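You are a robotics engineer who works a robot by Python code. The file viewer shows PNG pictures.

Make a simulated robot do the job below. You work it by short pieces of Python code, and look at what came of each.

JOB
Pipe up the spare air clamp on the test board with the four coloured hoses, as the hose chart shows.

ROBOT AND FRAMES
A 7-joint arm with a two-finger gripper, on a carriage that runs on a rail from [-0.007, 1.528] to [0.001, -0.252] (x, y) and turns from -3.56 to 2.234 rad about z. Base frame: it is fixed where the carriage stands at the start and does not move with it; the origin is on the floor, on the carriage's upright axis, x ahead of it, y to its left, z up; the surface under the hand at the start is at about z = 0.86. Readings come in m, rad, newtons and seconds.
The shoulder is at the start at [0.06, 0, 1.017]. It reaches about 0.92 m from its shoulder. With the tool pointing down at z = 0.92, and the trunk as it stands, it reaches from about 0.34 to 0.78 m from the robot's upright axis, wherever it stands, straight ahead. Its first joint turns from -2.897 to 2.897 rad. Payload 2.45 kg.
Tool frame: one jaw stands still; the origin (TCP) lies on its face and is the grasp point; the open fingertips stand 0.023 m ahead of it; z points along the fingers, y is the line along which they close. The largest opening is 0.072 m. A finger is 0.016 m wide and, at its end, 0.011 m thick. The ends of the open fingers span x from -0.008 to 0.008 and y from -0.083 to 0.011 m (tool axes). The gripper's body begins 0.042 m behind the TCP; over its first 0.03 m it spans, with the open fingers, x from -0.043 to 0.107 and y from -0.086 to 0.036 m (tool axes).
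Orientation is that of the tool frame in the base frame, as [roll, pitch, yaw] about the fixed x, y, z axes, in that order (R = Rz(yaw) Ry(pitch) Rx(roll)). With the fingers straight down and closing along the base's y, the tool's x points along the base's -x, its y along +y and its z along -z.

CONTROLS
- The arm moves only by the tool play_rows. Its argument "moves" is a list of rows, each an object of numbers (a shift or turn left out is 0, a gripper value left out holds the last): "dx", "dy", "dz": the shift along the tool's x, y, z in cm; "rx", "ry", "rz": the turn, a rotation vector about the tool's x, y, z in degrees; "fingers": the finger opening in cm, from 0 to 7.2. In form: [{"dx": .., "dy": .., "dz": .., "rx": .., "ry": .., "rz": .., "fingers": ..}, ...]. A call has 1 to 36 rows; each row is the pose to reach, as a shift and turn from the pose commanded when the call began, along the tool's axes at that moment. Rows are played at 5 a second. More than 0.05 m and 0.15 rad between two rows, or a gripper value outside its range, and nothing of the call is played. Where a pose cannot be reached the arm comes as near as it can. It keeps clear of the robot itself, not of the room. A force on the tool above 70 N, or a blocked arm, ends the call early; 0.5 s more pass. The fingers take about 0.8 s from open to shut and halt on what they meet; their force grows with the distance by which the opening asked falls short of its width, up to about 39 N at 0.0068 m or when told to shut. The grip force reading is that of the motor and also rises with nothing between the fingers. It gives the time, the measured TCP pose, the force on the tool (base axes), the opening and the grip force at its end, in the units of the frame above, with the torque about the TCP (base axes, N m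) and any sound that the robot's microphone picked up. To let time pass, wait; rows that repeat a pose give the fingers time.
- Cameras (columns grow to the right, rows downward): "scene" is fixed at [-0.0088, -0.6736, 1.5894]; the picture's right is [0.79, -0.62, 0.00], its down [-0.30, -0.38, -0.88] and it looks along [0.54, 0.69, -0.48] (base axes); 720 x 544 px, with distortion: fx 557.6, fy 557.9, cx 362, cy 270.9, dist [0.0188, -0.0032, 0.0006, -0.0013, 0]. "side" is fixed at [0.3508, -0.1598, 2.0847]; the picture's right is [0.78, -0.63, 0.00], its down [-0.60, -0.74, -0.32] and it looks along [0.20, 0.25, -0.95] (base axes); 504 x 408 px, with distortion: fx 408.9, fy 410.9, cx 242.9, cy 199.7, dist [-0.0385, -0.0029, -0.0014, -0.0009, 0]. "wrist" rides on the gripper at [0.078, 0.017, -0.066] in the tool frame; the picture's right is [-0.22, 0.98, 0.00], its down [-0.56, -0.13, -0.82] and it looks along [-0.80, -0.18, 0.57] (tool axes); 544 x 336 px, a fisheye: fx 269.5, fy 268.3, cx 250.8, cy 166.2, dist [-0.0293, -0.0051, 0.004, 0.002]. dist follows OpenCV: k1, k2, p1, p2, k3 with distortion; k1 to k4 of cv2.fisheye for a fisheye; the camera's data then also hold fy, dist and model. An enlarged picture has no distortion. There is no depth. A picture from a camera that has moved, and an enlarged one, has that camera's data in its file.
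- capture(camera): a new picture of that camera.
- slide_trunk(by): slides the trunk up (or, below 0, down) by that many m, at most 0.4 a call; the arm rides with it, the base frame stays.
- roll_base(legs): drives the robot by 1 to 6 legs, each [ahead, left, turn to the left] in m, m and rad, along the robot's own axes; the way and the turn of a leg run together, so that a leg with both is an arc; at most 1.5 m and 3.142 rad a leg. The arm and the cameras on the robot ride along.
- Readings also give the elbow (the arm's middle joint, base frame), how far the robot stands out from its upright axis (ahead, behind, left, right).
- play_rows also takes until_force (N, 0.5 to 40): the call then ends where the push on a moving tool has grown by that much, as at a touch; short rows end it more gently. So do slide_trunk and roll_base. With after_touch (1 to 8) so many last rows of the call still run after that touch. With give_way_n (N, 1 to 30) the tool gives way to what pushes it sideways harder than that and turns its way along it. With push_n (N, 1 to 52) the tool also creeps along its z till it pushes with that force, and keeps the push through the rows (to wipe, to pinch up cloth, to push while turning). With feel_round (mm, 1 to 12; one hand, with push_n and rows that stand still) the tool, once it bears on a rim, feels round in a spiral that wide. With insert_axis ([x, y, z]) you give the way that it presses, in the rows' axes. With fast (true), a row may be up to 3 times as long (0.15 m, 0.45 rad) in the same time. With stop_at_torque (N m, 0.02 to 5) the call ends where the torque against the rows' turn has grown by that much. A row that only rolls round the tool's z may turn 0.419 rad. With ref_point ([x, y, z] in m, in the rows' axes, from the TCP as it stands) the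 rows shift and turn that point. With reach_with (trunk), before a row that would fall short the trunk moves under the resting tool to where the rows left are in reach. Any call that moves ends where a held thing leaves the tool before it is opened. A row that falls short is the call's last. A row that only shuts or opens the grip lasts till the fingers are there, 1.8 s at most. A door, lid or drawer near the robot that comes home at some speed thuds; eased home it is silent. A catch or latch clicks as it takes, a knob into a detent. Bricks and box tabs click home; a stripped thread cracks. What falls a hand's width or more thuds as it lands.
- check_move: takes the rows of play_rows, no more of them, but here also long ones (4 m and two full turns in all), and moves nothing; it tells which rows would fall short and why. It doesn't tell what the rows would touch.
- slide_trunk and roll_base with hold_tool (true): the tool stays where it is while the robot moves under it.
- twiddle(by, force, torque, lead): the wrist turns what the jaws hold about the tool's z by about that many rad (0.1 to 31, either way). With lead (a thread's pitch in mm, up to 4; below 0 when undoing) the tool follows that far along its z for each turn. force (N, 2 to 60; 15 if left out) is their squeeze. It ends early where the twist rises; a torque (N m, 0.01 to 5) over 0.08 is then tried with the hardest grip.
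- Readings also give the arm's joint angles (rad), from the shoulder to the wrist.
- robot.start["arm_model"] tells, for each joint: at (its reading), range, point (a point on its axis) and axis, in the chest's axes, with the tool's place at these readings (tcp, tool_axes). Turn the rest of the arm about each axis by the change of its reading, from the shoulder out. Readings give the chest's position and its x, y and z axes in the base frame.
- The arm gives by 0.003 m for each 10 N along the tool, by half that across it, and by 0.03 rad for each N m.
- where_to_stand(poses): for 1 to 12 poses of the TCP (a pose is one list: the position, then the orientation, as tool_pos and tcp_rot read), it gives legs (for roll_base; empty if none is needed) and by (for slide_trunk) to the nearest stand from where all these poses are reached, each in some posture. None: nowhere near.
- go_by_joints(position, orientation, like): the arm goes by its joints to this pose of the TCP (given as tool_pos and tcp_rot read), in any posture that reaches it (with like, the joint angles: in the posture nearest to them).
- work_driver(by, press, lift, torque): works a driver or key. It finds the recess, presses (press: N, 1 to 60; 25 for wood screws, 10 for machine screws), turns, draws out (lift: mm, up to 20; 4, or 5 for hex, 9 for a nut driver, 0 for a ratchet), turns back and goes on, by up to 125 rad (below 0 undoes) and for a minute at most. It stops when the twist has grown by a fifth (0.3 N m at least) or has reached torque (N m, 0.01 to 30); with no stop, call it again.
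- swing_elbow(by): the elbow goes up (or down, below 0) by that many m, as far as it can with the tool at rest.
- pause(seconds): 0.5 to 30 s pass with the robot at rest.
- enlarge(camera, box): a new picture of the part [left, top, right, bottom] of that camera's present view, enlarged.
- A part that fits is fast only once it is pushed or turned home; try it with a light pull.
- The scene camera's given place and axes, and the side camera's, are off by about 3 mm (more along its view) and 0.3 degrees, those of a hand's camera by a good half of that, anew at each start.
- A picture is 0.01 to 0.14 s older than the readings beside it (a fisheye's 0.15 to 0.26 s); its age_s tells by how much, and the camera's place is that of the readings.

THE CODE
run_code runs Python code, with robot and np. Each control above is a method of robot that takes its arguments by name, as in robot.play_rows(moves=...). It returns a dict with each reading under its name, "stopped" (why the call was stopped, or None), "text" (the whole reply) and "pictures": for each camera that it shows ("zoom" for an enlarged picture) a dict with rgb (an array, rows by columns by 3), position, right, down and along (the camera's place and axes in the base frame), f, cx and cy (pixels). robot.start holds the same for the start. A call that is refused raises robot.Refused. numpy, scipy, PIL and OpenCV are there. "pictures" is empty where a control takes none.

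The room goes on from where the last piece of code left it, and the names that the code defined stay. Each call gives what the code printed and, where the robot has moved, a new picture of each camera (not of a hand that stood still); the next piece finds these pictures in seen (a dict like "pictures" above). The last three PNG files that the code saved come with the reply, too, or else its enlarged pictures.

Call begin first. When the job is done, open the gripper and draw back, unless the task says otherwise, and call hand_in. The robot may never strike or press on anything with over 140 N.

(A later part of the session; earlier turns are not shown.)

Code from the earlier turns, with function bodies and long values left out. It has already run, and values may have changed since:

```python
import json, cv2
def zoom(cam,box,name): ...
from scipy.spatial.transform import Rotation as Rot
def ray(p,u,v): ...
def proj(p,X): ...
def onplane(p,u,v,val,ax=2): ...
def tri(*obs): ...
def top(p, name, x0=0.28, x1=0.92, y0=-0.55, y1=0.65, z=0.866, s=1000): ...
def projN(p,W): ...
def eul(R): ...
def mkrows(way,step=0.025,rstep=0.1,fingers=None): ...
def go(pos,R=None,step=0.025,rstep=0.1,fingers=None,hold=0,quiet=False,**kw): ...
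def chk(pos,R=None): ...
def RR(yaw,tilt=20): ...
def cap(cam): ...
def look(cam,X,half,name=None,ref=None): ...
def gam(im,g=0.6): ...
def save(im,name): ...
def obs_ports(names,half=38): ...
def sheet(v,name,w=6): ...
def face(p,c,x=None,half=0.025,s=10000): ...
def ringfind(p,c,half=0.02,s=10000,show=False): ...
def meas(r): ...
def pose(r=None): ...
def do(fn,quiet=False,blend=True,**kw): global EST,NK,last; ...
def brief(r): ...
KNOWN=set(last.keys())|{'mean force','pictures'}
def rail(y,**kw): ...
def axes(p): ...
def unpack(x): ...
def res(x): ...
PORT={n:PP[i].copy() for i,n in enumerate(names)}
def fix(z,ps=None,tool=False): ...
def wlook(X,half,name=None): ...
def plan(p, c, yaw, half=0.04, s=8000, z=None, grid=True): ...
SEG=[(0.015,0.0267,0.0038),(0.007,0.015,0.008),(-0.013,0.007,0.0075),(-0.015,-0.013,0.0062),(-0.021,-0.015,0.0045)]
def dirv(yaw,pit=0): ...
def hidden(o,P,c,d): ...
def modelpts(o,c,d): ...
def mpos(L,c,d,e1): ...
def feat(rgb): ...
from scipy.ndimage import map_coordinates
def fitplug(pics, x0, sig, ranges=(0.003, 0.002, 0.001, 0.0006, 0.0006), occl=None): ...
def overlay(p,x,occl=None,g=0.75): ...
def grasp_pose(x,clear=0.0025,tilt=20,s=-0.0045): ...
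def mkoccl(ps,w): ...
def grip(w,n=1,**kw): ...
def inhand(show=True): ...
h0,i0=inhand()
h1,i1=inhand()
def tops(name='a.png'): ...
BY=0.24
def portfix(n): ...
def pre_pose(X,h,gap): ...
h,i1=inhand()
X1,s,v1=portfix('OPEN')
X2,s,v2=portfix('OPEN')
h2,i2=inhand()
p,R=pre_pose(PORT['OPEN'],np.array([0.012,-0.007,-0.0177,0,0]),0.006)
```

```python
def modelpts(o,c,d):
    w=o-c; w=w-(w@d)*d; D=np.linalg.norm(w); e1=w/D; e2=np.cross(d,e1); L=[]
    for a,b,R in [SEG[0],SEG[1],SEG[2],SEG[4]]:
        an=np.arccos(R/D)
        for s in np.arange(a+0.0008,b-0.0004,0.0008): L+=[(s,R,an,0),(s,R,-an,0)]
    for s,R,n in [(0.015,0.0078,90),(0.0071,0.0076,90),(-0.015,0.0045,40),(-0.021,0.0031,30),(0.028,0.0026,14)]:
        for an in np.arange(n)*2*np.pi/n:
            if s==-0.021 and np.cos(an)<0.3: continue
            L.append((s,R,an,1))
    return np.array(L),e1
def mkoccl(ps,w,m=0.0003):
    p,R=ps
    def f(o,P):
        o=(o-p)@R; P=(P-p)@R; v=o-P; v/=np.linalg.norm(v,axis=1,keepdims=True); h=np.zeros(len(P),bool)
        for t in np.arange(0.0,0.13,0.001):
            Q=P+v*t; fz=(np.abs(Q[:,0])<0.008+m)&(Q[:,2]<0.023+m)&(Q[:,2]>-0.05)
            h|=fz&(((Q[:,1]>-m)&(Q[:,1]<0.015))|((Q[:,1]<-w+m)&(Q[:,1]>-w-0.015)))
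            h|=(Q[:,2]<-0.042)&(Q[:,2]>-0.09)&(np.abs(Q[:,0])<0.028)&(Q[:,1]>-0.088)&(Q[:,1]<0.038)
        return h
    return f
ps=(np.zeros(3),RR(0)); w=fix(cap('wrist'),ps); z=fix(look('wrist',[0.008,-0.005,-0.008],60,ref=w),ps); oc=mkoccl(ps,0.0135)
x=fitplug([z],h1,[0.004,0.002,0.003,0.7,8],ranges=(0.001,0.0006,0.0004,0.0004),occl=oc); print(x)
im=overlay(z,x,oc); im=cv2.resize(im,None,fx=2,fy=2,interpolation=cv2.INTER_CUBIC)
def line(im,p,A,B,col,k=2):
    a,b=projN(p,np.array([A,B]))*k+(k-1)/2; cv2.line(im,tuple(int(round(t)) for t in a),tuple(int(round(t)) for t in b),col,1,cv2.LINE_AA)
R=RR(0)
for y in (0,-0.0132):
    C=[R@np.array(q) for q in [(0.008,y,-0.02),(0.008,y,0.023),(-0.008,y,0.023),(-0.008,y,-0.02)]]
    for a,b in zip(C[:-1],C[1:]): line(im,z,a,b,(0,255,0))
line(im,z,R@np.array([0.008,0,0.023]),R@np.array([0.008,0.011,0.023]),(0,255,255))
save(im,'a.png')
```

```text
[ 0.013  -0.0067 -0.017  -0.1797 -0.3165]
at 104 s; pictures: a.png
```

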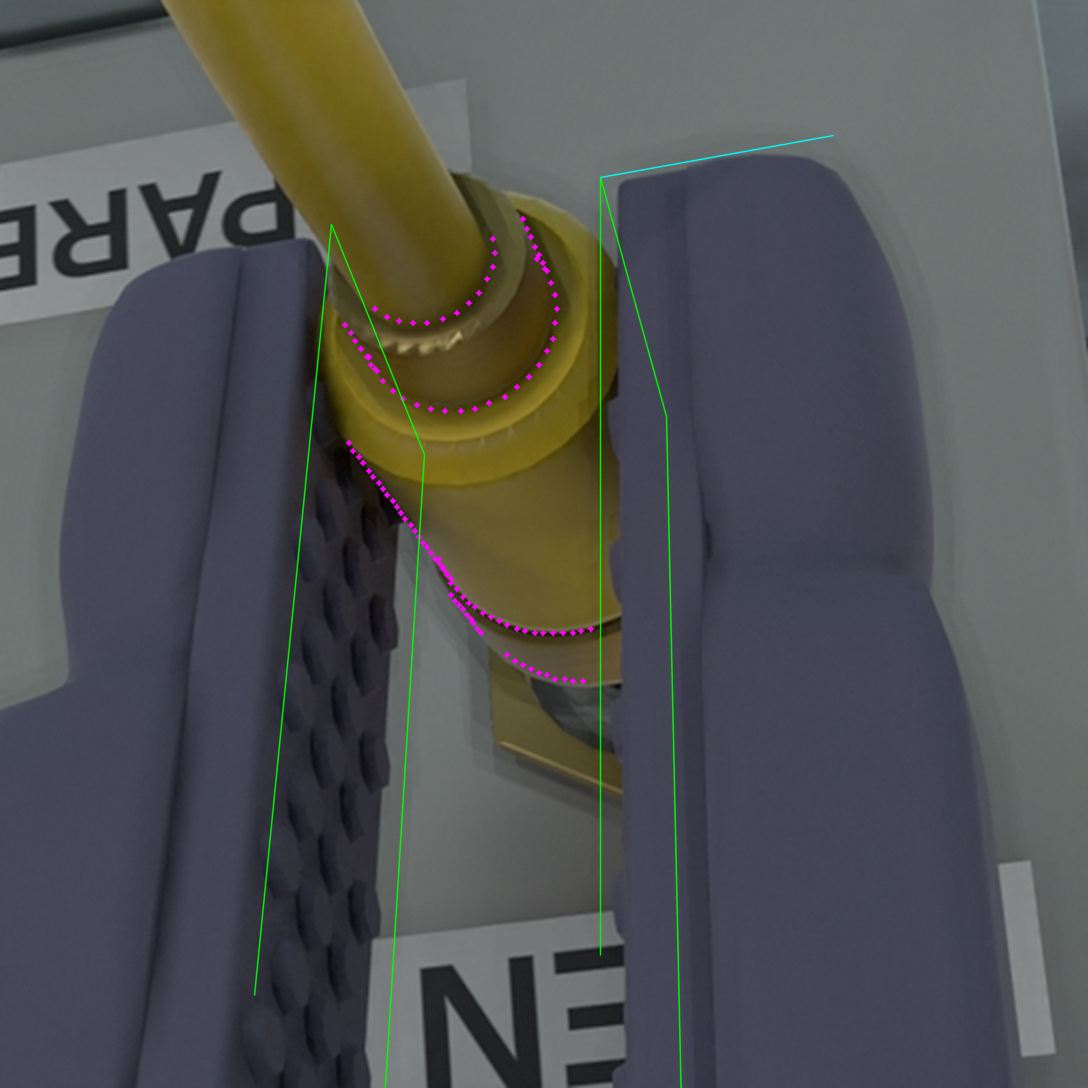

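```python
H=x.copy()
def tipnow(h,ps=None):
    p,R=ps or pose(); return p+R@RR(0).T@(h[:3]+0.028*dirv(h[3],h[4]))
def step(d,n=3,**kw):
    p,R=pose(); t=R.T@np.array(d)*100
    return do(robot.play_rows,quiet=True,blend=False,moves=[dict(dx=t[0],dy=t[1],dz=t[2])]*n,**kw)
def rep(r,n,h):
    print('cmd depth %.1f meas'%((tipnow(h)-PORT[n])[0]*1000),np.round((tipnow(h,meas(r))-PORT[n])*1000,1),'F',r.get('mean force',r['force']),'T',r['wrist_torque'],'w',r['gripper_width'],r['stopped'],{k:r[k] for k in r if k not in KNOWN})
p,R=pre_pose(PORT['OPEN']+[0,0,0.0003],H,0.003); go(p,R,hold=2)
for i in range(14):
    r=step(0.0015*dirv(BY)); rep(r,'OPEN',H)
    if -r['mean force'][0]>12: break
```

```text
t 104.7 pos [ 0.7538 -0.2707  0.9324] est [ 0.7543 -0.2717  0.9322] yaw 0.6 tilt 20.2 F [0.34, -0.25, -0.29] T [0.01, 0.02, 0.01] w 0.0132 g 39.1 stop None 
cmd depth -1.7 meas [-0.9  1.   1.4] F [-0.1, 0.0, -0.53] T [0.02, -0.01, -0.03] w 0.0132 None {}
cmd depth -0.2 meas [-0.9  0.8  0.6] F [-0.34, -0.52, -0.61] T [0.02, 0.01, -0.03] w 0.0132 None {}
cmd depth 1.3 meas [ 0.9  1.5 -0.1] F [0.07, 0.36, -0.34] T [-0.03, -0.01, -0.03] w 0.0132 None {}
cmd depth 2.8 meas [ 2.4  0.8 -0.3] F [-1.29, -1.16, -0.9] T [-0.01, -0.01, -0.07] w 0.0132 None {}
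cmd depth 4.3 meas [3.3 0.1 0.6] F [-2.08, -2.63, -0.58] T [-0.07, 0.03, -0.12] w 0.0132 None {}
cmd depth 5.8 meas [ 3.7 -0.3  0.3] F [-3.97, -1.9, 0.06] T [-0.02, 0.06, -0.15] w 0.0132 None {}
cmd depth 7.3 meas [4.3 0.7 0.8] F [-6.21, -1.3, 0.83] T [-0.05, 0.06, -0.17] w 0.0132 None {}
cmd depth 8.8 meas [7.2 1.2 0.1] F [-6.18, -0.94, 0.26] T [-0.01, 0.07, -0.07] w 0.0132 None {}
cmd depth 10.3 meas [7.7 1.3 0.1] F [-8.39, -0.1, 0.35] T [0.04, 0.07, -0.07] w 0.0132 None {}
cmd depth 11.8 meas [ 7.9 -0.6 -0.8] F [-10.79, -0.68, 0.57] T [0.0, 0.16, -0.12] w 0.0132 None {}
cmd depth 13.3 meas [ 8.4  0.6 -0.1] F [-13.42, 1.08, -0.39] T [0.03, 0.23, -0.09] w 0.0132 None {}
at 112 s; pictures: scene, wrist, side
```

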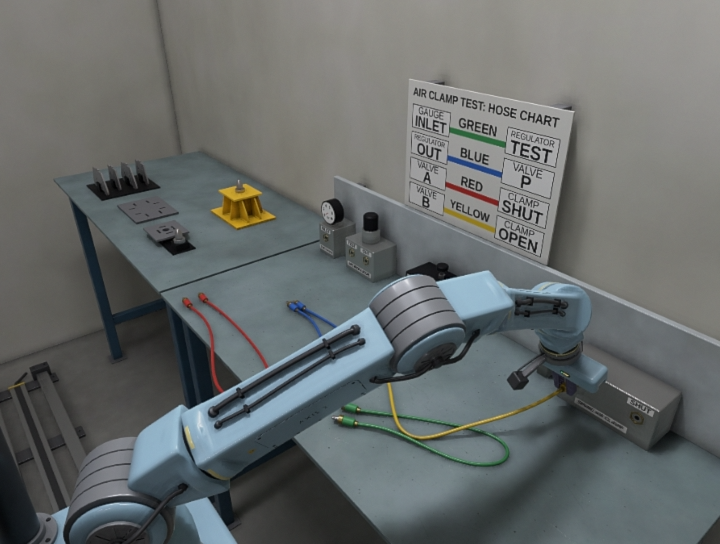

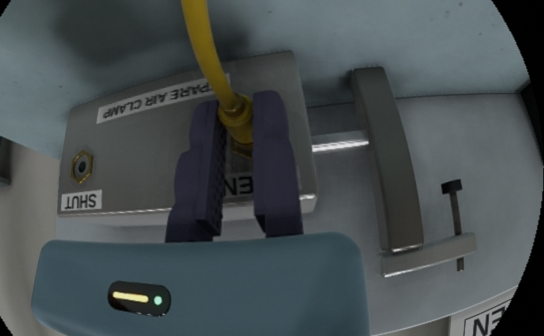

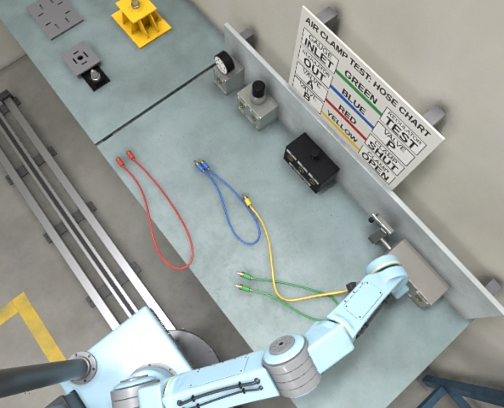

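```python
for i in range(10):
    r=step(0.0015*dirv(BY)); rep(r,'OPEN',H)
    if -r['mean force'][0]>28 or 'click' in r['text']: break
print(r['text'])
ps=(np.zeros(3),RR(0)); w=fix(cap('wrist'),ps); z=fix(look('wrist',[0.008,-0.005,-0.008],60,ref=w),ps)
x=fitplug([z],H,[0.004,0.0005,0.003,0.7,8],ranges=(0.001,0.0006,0.0004,0.0004),occl=oc); print(x); save(overlay(z,x,oc),'a.png')
```

```text
cmd depth 14.8 meas [ 8.7  0.7 -0.1] F [-15.12, 0.96, -0.03] T [0.02, 0.24, -0.08] w 0.0132 None {}
cmd depth 16.3 meas [11.7 -0.6  0.3] F [-12.04, 0.06, -0.61] T [0.03, 0.21, -0.1] w 0.0132 None {}
cmd depth 17.8 meas [12.8  1.   0.7] F [-12.27, 0.3, 1.08] T [0.0, 0.12, -0.1] w 0.0132 None {'heard': 'snap'}
cmd depth 19.3 meas [14.1 -0.2  0.3] F [-15.71, 0.3, 0.92] T [0.01, 0.15, -0.11] w 0.0132 None {}
cmd depth 20.8 meas [14.2 -0.3  0.1] F [-22.19, 1.88, 0.04] T [0.05, 0.26, -0.15] w 0.0132 None {}
cmd depth 22.3 meas [14.4 -0.2 -0.1] F [-25.08, 2.15, 2.18] T [0.01, 0.33, -0.15] w 0.0132 None {}
cmd depth 23.8 meas [14.5  2.1 -1. ] F [-28.14, 0.91, 0.28] T [0.06, 0.49, -0.13] w 0.0132 None {}
time: 117.3
tool_pos: [0.7725, -0.27, 0.932]
tcp_rot: [3.136, 0.327, -3.14]
force: [-29.2, 0.6, 0.2]
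mean force: [-28.14, 0.91, 0.28]
wrist_torque: [0.06, 0.49, -0.13]
gripper_width: 0.0132
grasp_force: 38.6
joint angles: [0.428, 1.04, 0.501, 1.018, -0.738, 1.0, -0.234]
elbow: [0.4033, -0.2659, 1.193]
joints allow a turn about the tool's z of: [4.189, -2.793]
trunk travel left (down, up): [-0.5, 0.09]
robot x, y, heading: [0.0003, -0.1276, 0.004]
stands out: [0.797, 0.228, 1.869, 0.332]
chest position: [-0.002, -0.1301, 1.0169]
chest axes: [[1.0, 0.0021, 0.0019], [-0.0021, 1.0, -0.0001], [-0.0019, 0.0001, 1.0]]
[ 0.0119 -0.0069 -0.0171 -0.6479 -0.0184]
at 117 s; pictures: scene, wrist, side, a.png
```

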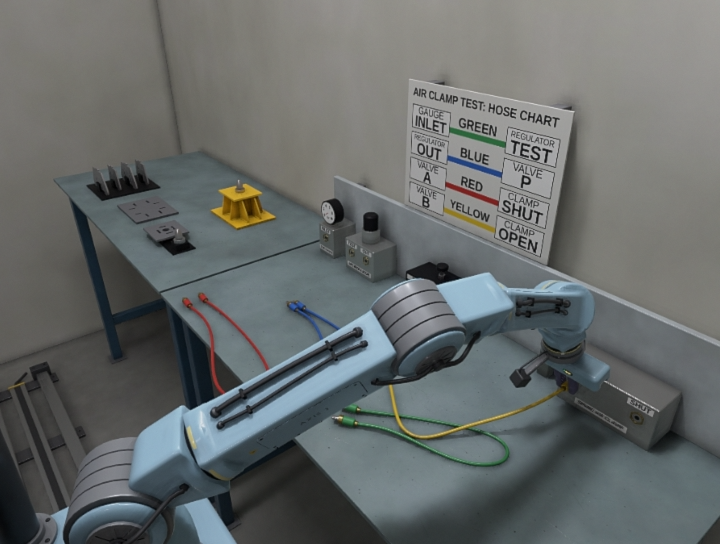

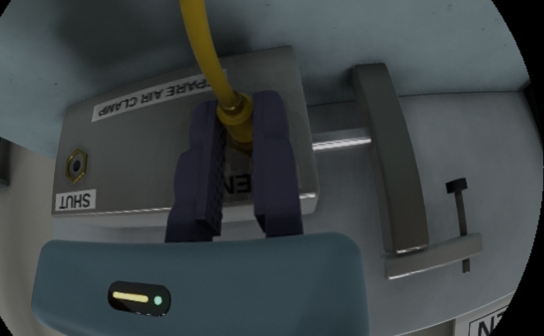

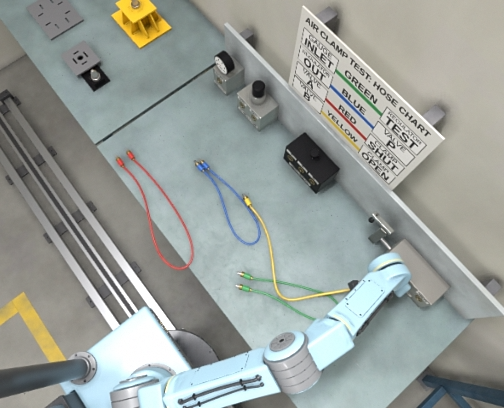

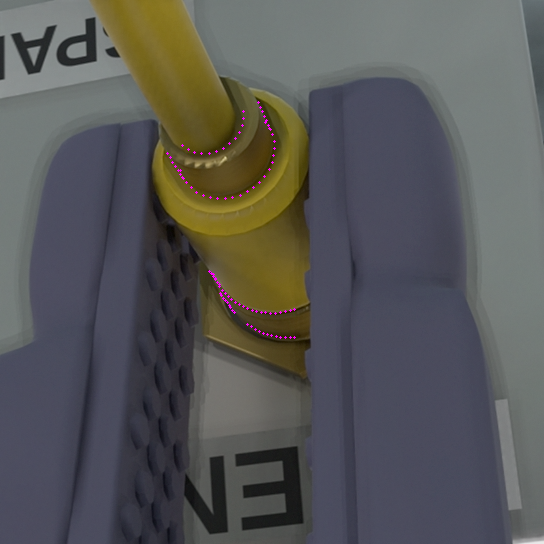

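```python
for i in range(12):
    r=step(-(0.003 if i<3 else 0.001)*dirv(BY)); rep(r,'OPEN',H)
    if r['mean force'][0]>4.5: break
for i in range(6):
    F=np.array(r['mean force'])
    if np.linalg.norm(F)<1.5: break
    r=step(F*0.00025); rep(r,'OPEN',H)
```

```text
cmd depth 20.8 meas [14.6  2.1 -0.9] F [-18.86, -0.34, 0.43] T [0.0, 0.42, -0.15] w 0.0132 None {}
cmd depth 17.8 meas [14.5  2.  -0.8] F [-12.84, -1.4, 1.75] T [-0.02, 0.29, -0.16] w 0.0132 None {}
cmd depth 14.8 meas [15.5  0.2  0.1] F [-1.93, -0.25, -0.12] T [0.01, 0.16, -0.04] w 0.0132 None {}
cmd depth 13.8 meas [15.4  0.2 -0. ] F [3.8, 0.09, -0.74] T [-0.03, 0.03, 0.0] w 0.0132 None {}
cmd depth 12.8 meas [15.4  0.4  0. ] F [5.88, -0.71, 0.82] T [-0.02, -0.06, -0.04] w 0.0132 None {}
cmd depth 14.3 meas [15.3  0.3  0.1] F [2.12, -0.51, -0.18] T [-0.01, -0.02, -0.01] w 0.0132 None {}
cmd depth 14.8 meas [15.4  0.3 -0. ] F [-0.24, -0.33, -0.06] T [-0.02, -0.01, -0.01] w 0.0132 None {}
at 122 s; pictures: scene, wrist, side
```

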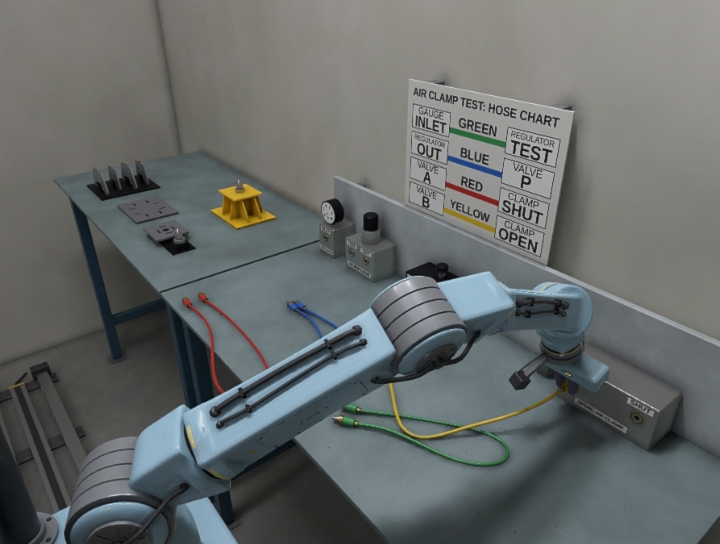

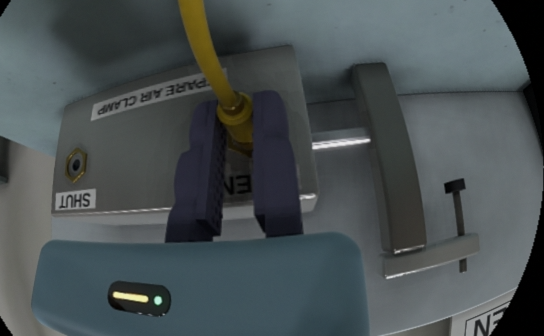

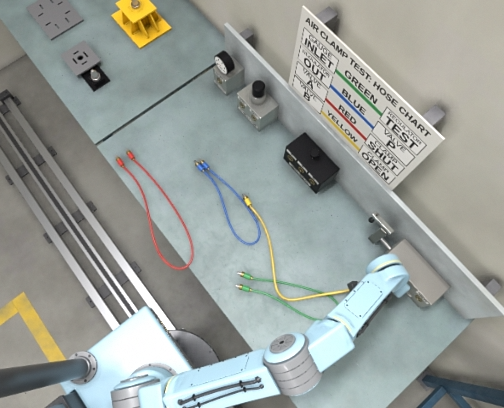

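```python
def release(w=2.6):
    grip(w,3); p,R=pose(); go(p+0.003*R[:,1],R,quiet=True); p,R=pose()
    go(p+[-0.008,0,0.035],R,step=0.008,quiet=True); p,R=pose(); return go(p+[-0.03,0,0.04],R,step=0.02,hold=1)
release()
go([0.68,-0.22,1.06],RR(20),fingers=3.0)
rail(0.10)
look('scene',PORT['OPEN']+[-0.012,0,0.0],25,'b.png')
tops()
```

```text
t 123.2 pos [ 0.7735 -0.2715  0.9319] est [ 0.7723 -0.272   0.9323] yaw 0.6 tilt 20.2 F [-0.09, 0.57, 0.05] T [0.03, -0.02, 0.02] w 0.0262 g 0.1 stop None 
t 126.6 pos [ 0.7325 -0.2706  1.0093] est [ 0.7338 -0.2692  1.0076] yaw 0.5 tilt 20.2 F [1.0, 0.0, 0.2] T [0.0, -0.02, 0.0] w 0.0262 g 0.0 stop None 
t 127.9 pos [ 0.6809 -0.2216  1.0577] est [ 0.6804 -0.2208  1.0589] yaw 20.1 tilt 19.8 F [0.2, -0.1, 0.0] T [0.02, 0.05, 0.01] w 0.0306 g 0.1 stop None 
t 129.8 pos [ 0.6787 -0.0027  1.0583] est [ 0.6787 -0.0027  1.0583] yaw 19.7 tilt 19.8 F [-0.4, 0.2, -0.1] T [-0.01, 0.01, 0.02] w 0.0306 g 0.1 stop None 
base [-0.0007, 0.0943, -0.006]
at 130 s; pictures: scene, wrist, side, b.png, a.png
```

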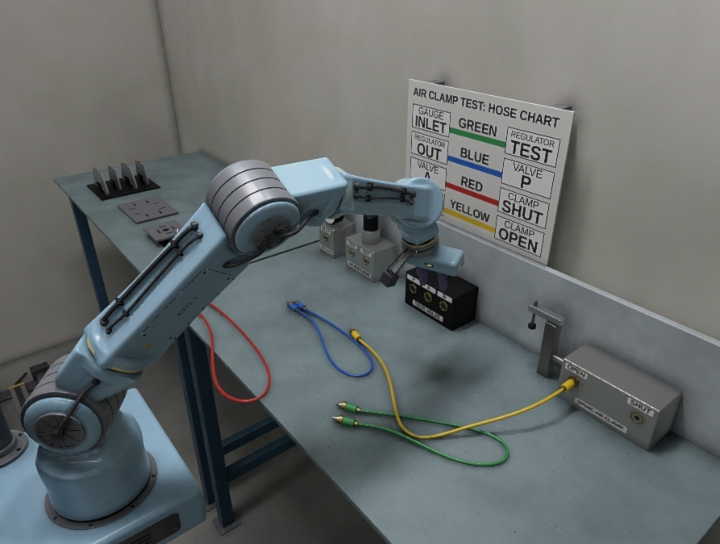

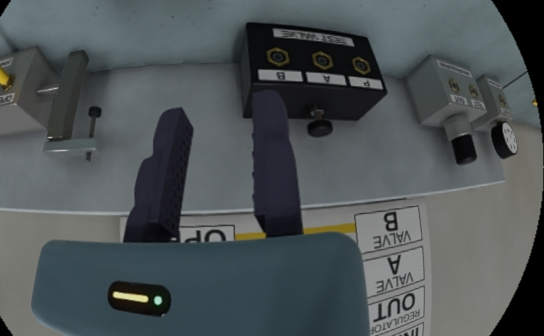

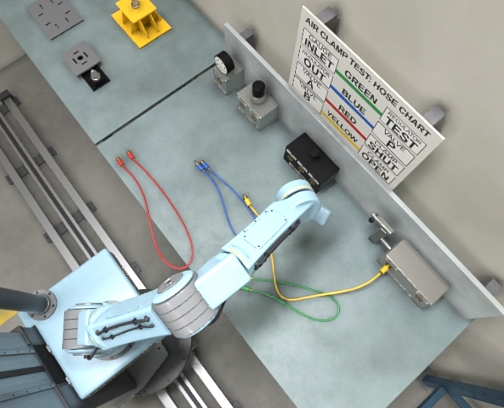

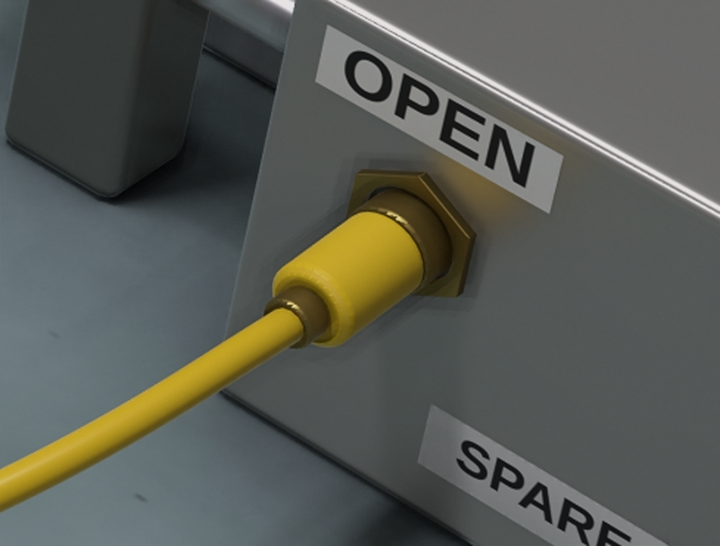

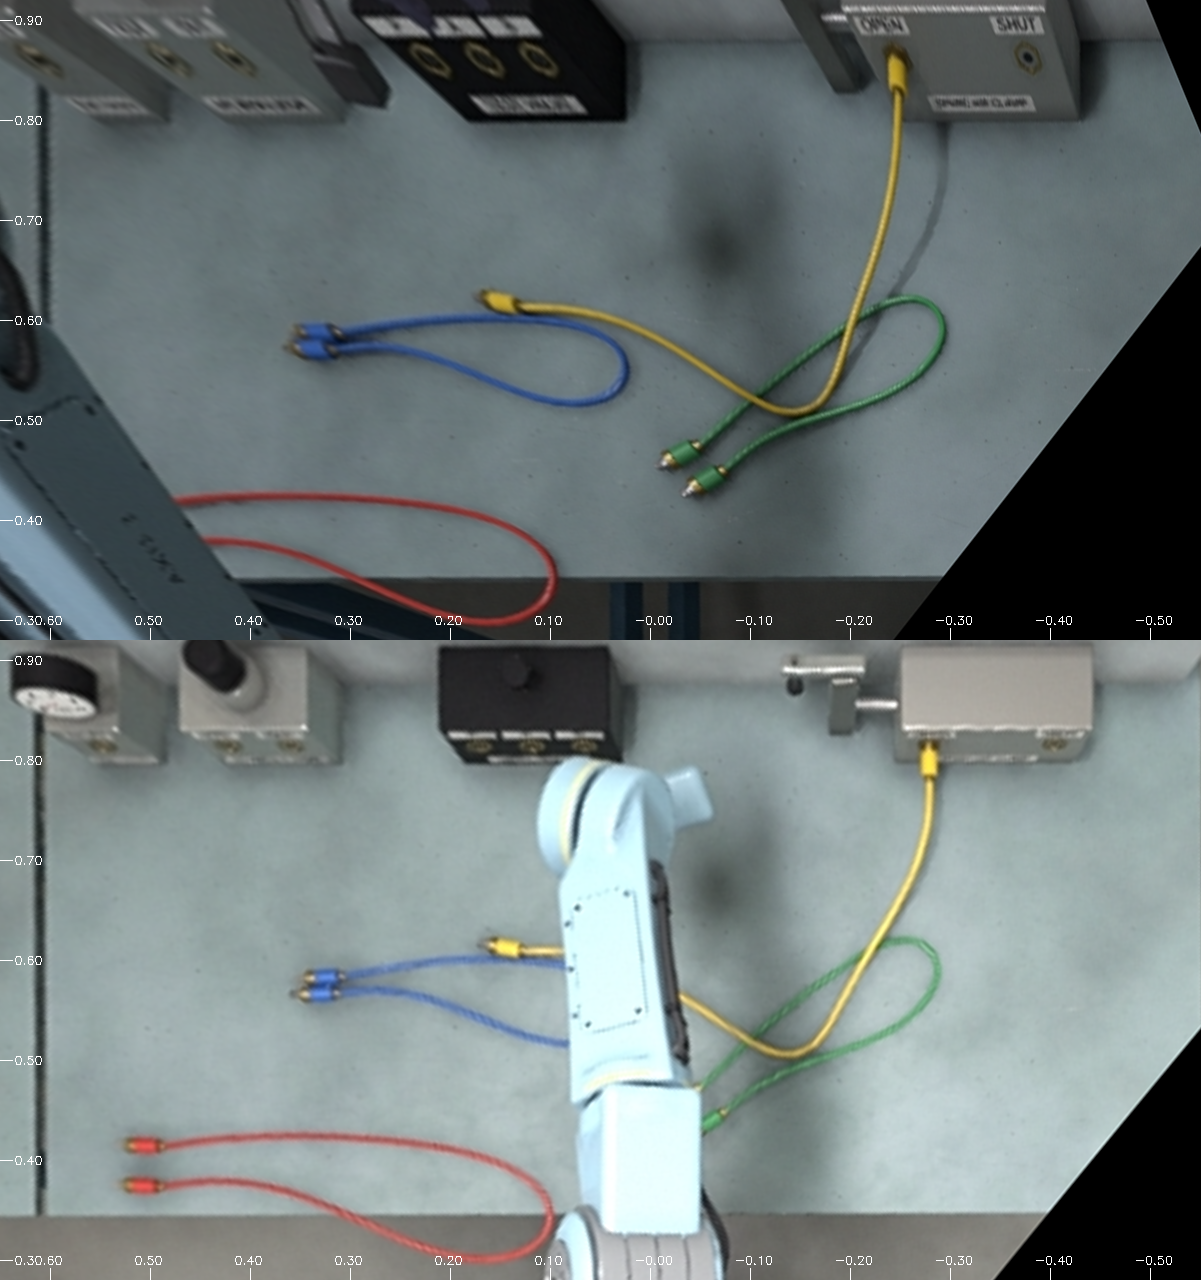

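```python
def hover(xg,up=0.035,fingers=3.0,back=0.01):
    p,R=grasp_pose(xg); p=p-back*dirv(xg[3]); 
    if np.linalg.norm(pose()[0][:2]-p[:2])>0.03: go([p[0],p[1],max(pose()[0][2]-0.05,0.98)],R,fingers=fingers,quiet=True)
    go(p+[0,0,up],R,hold=2,fingers=fingers)
    z=wlook(xg[:3],70); return z
def coarse(z,xg,col,rng=0.012,yr=16):
    # coarse search by colour mask
    hsv=cv2.cvtColor(cv2.GaussianBlur(z['rgb'],(0,0),1.5),cv2.COLOR_RGB2HSV).astype(int); h,s,v=hsv[...,0],hsv[...,1],hsv[...,2]
    m={'y':(h>18)&(h<32)&(s>190),'b':(h>100)&(h<118)&(s>140),'r':((h<8)|(h>172))&(s>140),'g':(h>50)&(h<80)&(s>100)}[col].astype(np.float32)
    o=np.array(z['position']); best=(-1e9,None); xg=np.array(xg,float)
    for ya in np.arange(-yr,yr+1,4):
        d=dirv(xg[3]+ya); w=o-xg[:3]; w-=(w@d)*d; e1=w/np.linalg.norm(w); e2=np.cross(d,e1)
        Pin=np.array([s*d+0.0072*(np.cos(a)*e1+np.sin(a)*e2) for s in np.linspace(-0.012,0.006,8) for a in np.radians([-65,-35,0,35,65])])
        Pout=np.array([s*d+k*0.0095*e2 for s in np.linspace(-0.012,0.006,8) for k in(-1,1)]+[s*d+0.008*(np.cos(a)*e1+np.sin(a)*e2) for s in (0.009,0.012) for a in np.radians([-50,-25,0,25,50])])
        P=np.vstack([Pin,Pout]); W=np.r_[np.ones(len(Pin))/len(Pin),-np.ones(len(Pout))/len(Pout)]
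        g=np.arange(-rng,rng+1e-6,0.001); OX,OY=np.meshgrid(g,g); off=np.stack([OX.ravel(),OY.ravel(),0*OX.ravel()],1)
        uv=projN(z,(xg[:3]+off[:,None]+P[None]).reshape(-1,3)); val=map_coordinates(m,[uv[:,1],uv[:,0]],order=1).reshape(len(off),-1)@W
        val=val-np.linalg.norm(off,axis=1)*2-abs(ya)*0.0005
        if val.max()>best[0]: best=(val.max(),np.r_[xg[:3]+off[val.argmax()],xg[3]+ya,0])
    return best
def locate(z,xg,col,w=0.03,name='a.png',sz=0.001,sp=2):
    s,xc=coarse(z,xg,col); oc=mkoccl(pose(),w,0.001); x=fitplug([z],xc,[0.01,0.01,sz,10,sp],ranges=(0.0015,0.001,0.0006,0.0005),occl=oc); print('coarse %.2f'%s,xc,'fine',x)
    save(np.hstack([overlay(z,x,oc),cv2.resize(plan(z,x[:3],x[3]),(544,544),interpolation=cv2.INTER_AREA)]),name); return x
xg=np.array([0.613,0.140,0.868,82,0]); z=hover(xg); xp=locate(z,xg,'y')
```

```text
t 134.4 pos [0.6027 0.1213 0.9213] est [0.6014 0.121  0.9209] yaw 82.1 tilt 19.9 F [0.08, 0.13, -0.13] T [-0.03, -0.01, 0.0] w 0.0306 g 0.1 stop None 
coarse 0.73 [ 0.614  0.138  0.868 82.     0.   ] fine [ 0.6126  0.1377  0.8683 79.8977  1.0481]
at 134 s; pictures: scene, wrist, side, a.png
```

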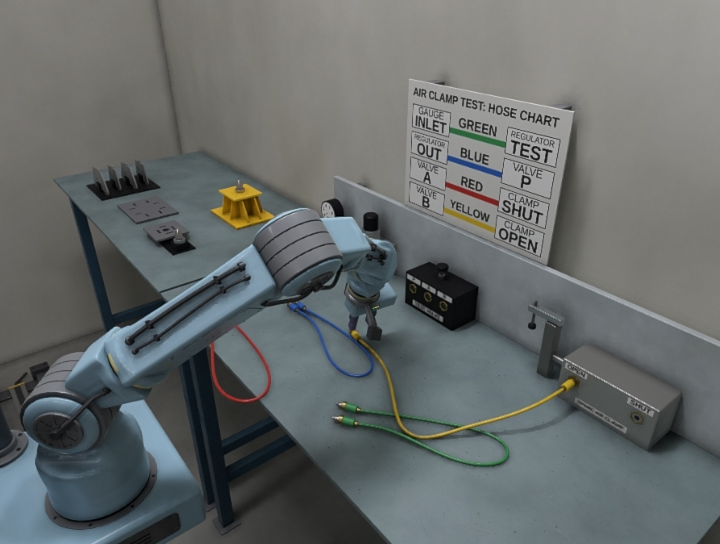

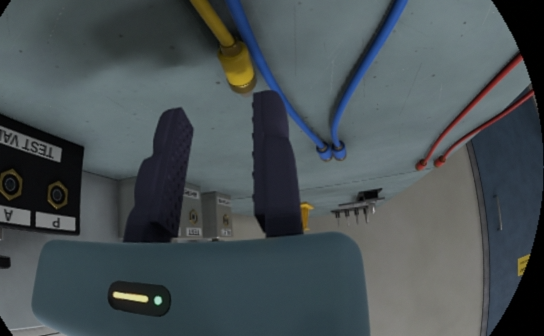

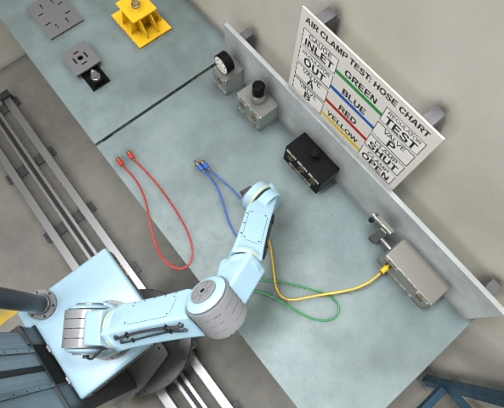

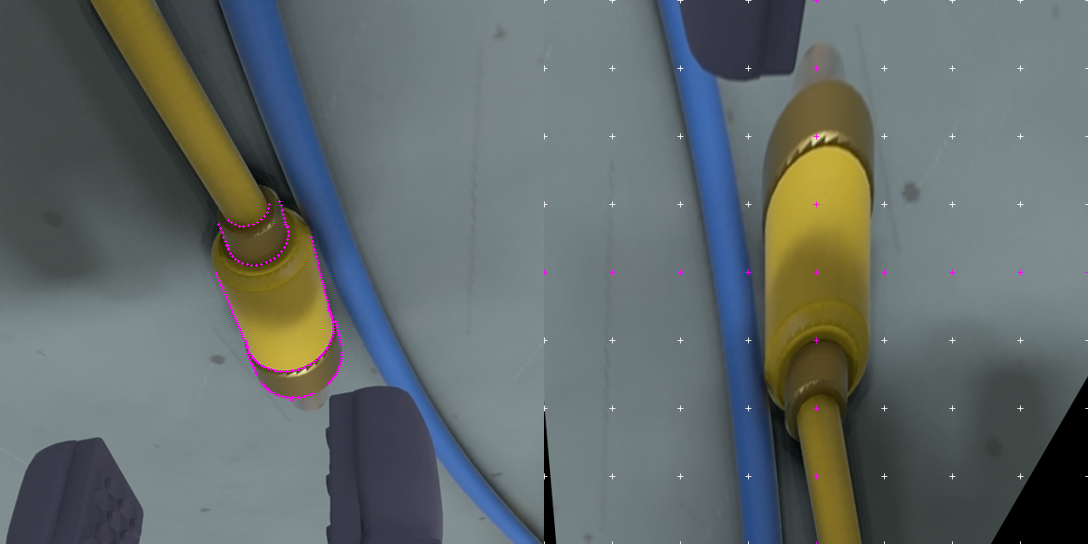

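```python
xp[2]=0.868; p,R=grasp_pose(xp,clear=0.003,s=-0.002)
go([p[0],p[1],0.905],R,step=0.01,quiet=True)
go([p[0],p[1],0.8912],R,step=0.005,hold=2,until_force=3)
p,R=pose(); go(p-0.022*R[:,1],R,step=0.003,hold=2)
xg=xp.copy(); xg[:3]-=0.019*R[:,1]; z=wlook(xg[:3],70); xq=locate(z,xg,'y')
```

```text
t 136.4 pos [0.6005 0.1299 0.893 ] est [0.6007 0.131  0.8917] yaw 80.0 tilt 20.2 F [0.07, 0.21, -0.19] T [-0.01, -0.03, 0.0] w 0.0306 g 0.1 stop None 
t 138.5 pos [0.6227 0.1293 0.8933] est [0.6225 0.1277 0.892 ] yaw 80.0 tilt 20.2 F [0.05, 0.54, -0.27] T [0.0, 0.0, 0.03] w 0.0306 g 0.0 stop None 
coarse 0.51 [ 0.6303  0.1224  0.868  83.8977  0.    ] fine [ 0.6294  0.1229  0.8671 84.2325  0.3978]
at 139 s; pictures: scene, wrist, side, a.png
```

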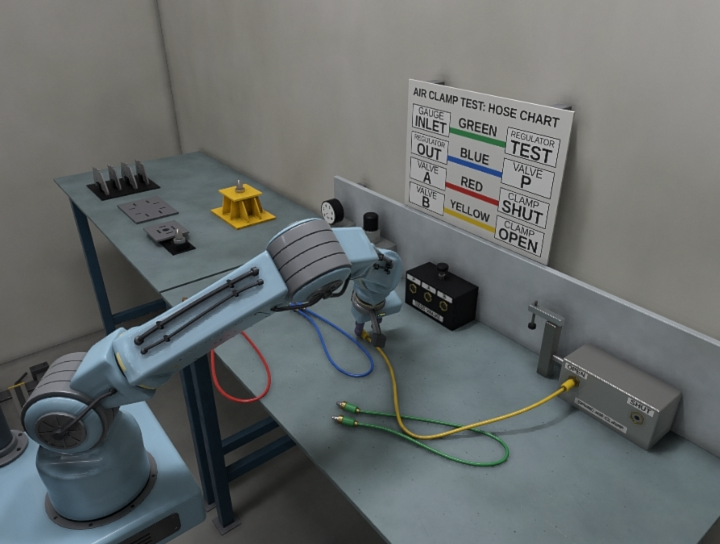

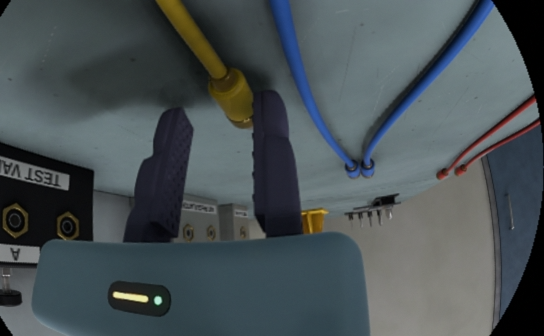

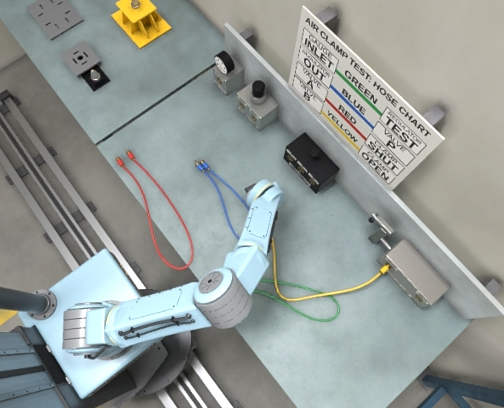

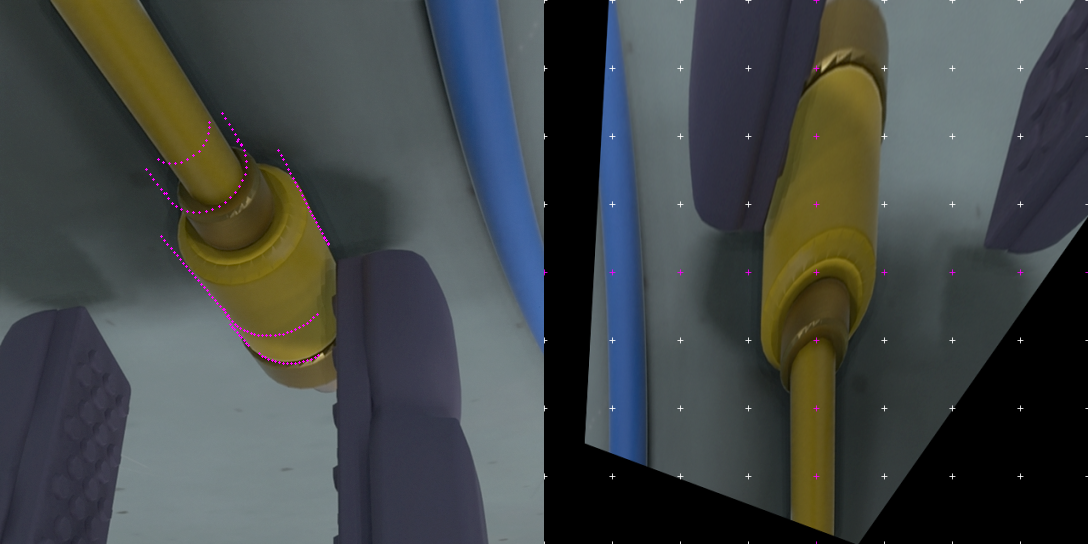

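```python
def score(z,x,oc,f=None):
    f=feat(z['rgb']) if f is None else f
    o=np.array(z['position']); c=np.array(x[:3]); d=dirv(x[3],x[4]); L,e1=modelpts(o,c,d); P,T=mpos(L,c,d,e1); ok=~hidden(o,P,c,d)
    if oc is not None: ok&=~oc(o,P)
    uv=projN(z,P); t=projN(z,P+T*1e-4)-uv; t/=np.linalg.norm(t,axis=1,keepdims=True)+1e-12; n=np.stack([-t[:,1],t[:,0]],1)
    k=np.arange(-2.5,2.51,0.5); S=uv[:,None]+k[None,:,None]*n[:,None]
    v=np.stack([map_coordinates(f[...,i],[S[...,1],S[...,0]],order=1,mode='nearest') for i in range(4)],-1)
    g=np.minimum(np.linalg.norm(np.gradient(v,axis=1),axis=2).max(1)/0.035,1)
    grp=[ok&(L[:,3]==0)]+[ok&(L[:,3]==1)&(L[:,0]==s) for s in(0.015,0.0071,-0.015,-0.021)]
    return float(np.mean([g[m].mean() if m.sum()>2 else 0.3 for m in grp]))
def multifit(z,x0,sig,oc,ss=np.arange(-0.009,0.0091,0.0015)):
    f=feat(z['rgb']); out=[]
    for s in ss:
        xs=np.array(x0,float); xs[:3]+=s*dirv(xs[3]); x=fitplug([z],xs,sig,ranges=(0.0012,0.0008,0.0005),occl=oc); out.append((score(z,x,oc,f),x))
    out.sort(key=lambda t:-t[0]); print('scores',[round(o[0],2) for o in out]); x=out[0][1]
    return x
def locate(z,xg,col,w=0.03,name='a.png',sz=0.0007,sp=2,useco=True):
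    s,xc=coarse(z,xg,col) if useco else (0,xg); oc=mkoccl(pose(),w,0.001); x=multifit(z,xc,[0.01,0.01,sz,10,sp],oc); print('coarse %.2f'%s,xc,'fine',x)
    save(np.hstack([overlay(z,x,oc),cv2.resize(plan(z,x[:3],x[3]),(544,544),interpolation=cv2.INTER_AREA)]),name); return x
import time; t0=time.time()
xq=locate(z,xg,'y'); print(time.time()-t0)
```

```text
scores [1.0, 1.0, 0.99, 0.82, 0.82, 0.71, 0.71, 0.7, 0.66, 0.64, 0.62, 0.47, 0.45]
coarse 0.51 [ 0.6303  0.1224  0.868  83.8977  0.    ] fine [ 0.63    0.1297  0.8677 82.866   1.075 ]
3.0883638858795166
at 139 s; pictures: a.png
```

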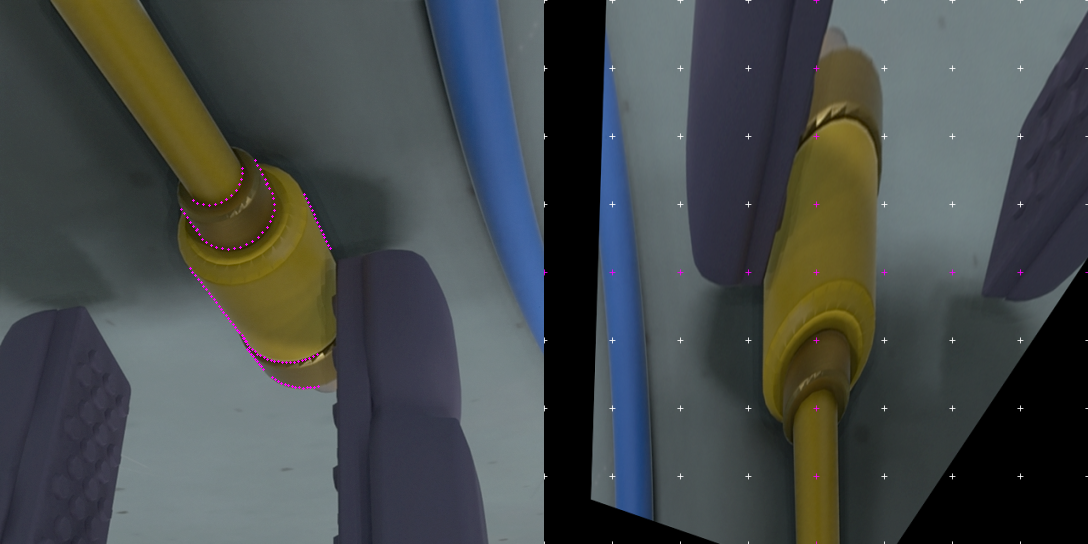

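```python
def inhand(h0=None,name='a.png',multi=True):
    ps=(np.zeros(3),RR(0)); w=fix(cap('wrist'),ps); z=fix(look('wrist',[0.008,-0.005,-0.008],60,ref=w),ps); oc=mkoccl(ps,0.0135)
    h0=np.array([0.012,-0.0067,-0.0172,0,0]) if h0 is None else np.array(h0)
    h0[1]=-0.0067; h0[3]=0
    x=multifit(z,h0,[0.004,0.0002,0.003,0.5,8],oc,ss=np.arange(-0.006,0.0061,0.0015) if multi else [-0.001,0,0.001])
    print('inhand',x,'tip',x[:3]+0.028*dirv(x[3],x[4])); save(overlay(z,x,oc),name); return x
def take(x,zt=0.8855,s=-0.0035,clear=0.002):
    x=x.copy(); x[2]=0.868; p,R=grasp_pose(x,clear=clear,s=s); p[2]=zt
    if pose()[0][2]>0.90: go([p[0],p[1],0.903],R,step=0.008,hold=1,quiet=True)
    r=go(p,R,step=0.004,hold=2,until_force=3)
    if r['stopped']: return False
    go(p-(clear-0.0005)*R[:,1],R,hold=1,quiet=True); grip(0); r=grip(0,2); return True
p,R=pose(); go(p+0.002*R[:,1],R,quiet=True)
if take(xq):
    p,R=pose(); go(p+[0,0,0.05],R,step=0.012,hold=2); H=inhand()
```

```text
t 140.4 pos [0.6188 0.1214 0.8855] est [0.6192 0.1212 0.8855] yaw 82.6 tilt 19.9 F [0.12, 0.33, 0.11] T [0.0, 0.0, -0.01] w 0.0306 g 0.0 stop None 
t 141.7 pos [0.6203 0.1193 0.8857] est [0.6209 0.1208 0.8855] yaw 82.6 tilt 19.9 F [0.17, 0.15, 0.09] T [-0.01, -0.01, 0.02] w 0.0135 g 38.1 stop None 
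t 142.2 pos [0.6202 0.1193 0.8858] est [0.6209 0.1208 0.8855] yaw 82.5 tilt 19.9 F [0.06, 0.18, -0.23] T [-0.02, -0.01, 0.0] w 0.0131 g 39.1 stop None 
t 143.7 pos [0.6196 0.1214 0.9342] est [0.6206 0.1209 0.9352] yaw 82.7 tilt 20.1 F [-0.17, -0.27, 0.01] T [0.02, 0.02, -0.01] w 0.0131 g 38.7 stop None 
scores [0.96, 0.96, 0.94, 0.94, 0.94, 0.93, 0.91, 0.75, 0.73]
inhand [ 0.0108 -0.0065 -0.0174  0.3353  1.8321] tip [ 0.0388 -0.0063 -0.0165]
at 144 s; pictures: scene, wrist, side, a.png
```

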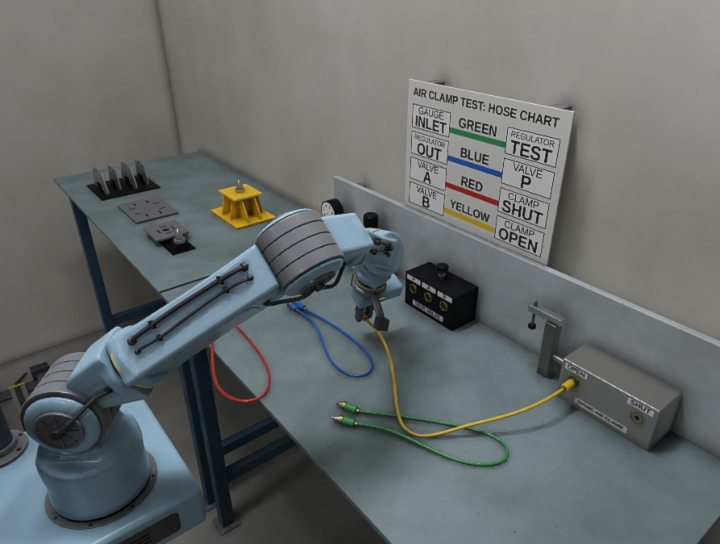

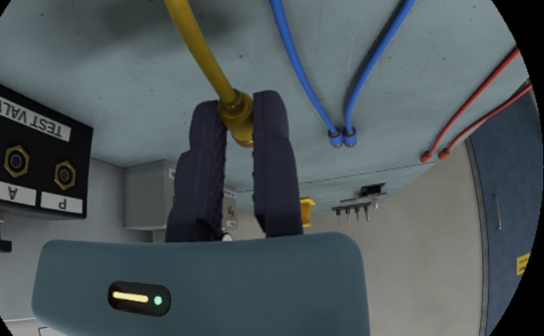

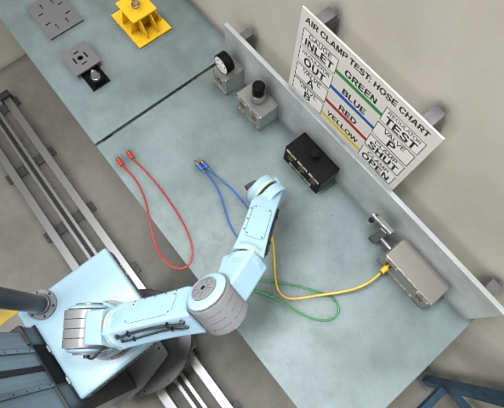

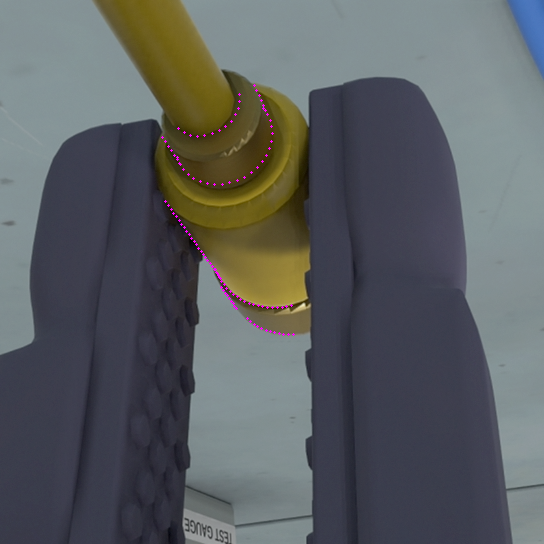

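```python
p,R=pre_pose(PORT['B'],H,0.012)
go([0.68,0.08,0.98],RR(40),step=0.02)
go(p+[0,0,0.043],R,step=0.015,hold=2); X1,s,v1=portfix('B'); save(v1,'b.png')
ps=(np.zeros(3),RR(0)); w=fix(cap('wrist'),ps); z=fix(look('wrist',[0.008,-0.007,-0.016],36,ref=w),ps); oc=mkoccl(ps,0.0135)
x=multifit(z,H,[0.004,0.0002,0.003,0.5,8],oc,ss=[-0.002,-0.001,0,0.001,0.002]); print(x)
save(np.hstack([gam(z['rgb'],0.7),overlay(z,x,oc)]),'a.png')
```

```text
t 145.7 pos [0.6811 0.0781 0.9811] est [0.6806 0.0791 0.9806] yaw 39.8 tilt 19.9 F [-0.9, -0.6, -0.7] T [-0.01, 0.0, -0.03] w 0.0131 g 38.9 stop None 
t 147.6 pos [0.7465 0.0604 0.977 ] est [0.7469 0.0587 0.9761] yaw 0.3 tilt 18.4 F [-0.25, -0.16, -0.83] T [0.01, -0.02, 0.03] w 0.0131 g 38.8 stop None 
port B seen-offset mm [ 0.   -1.85  0.55] score 0.70
scores [0.99, 0.99, 0.99, 0.99, 0.99]
[ 0.012  -0.0067 -0.0178  0.1233  1.0738]
at 148 s; pictures: scene, wrist, side, b.png, a.png
```

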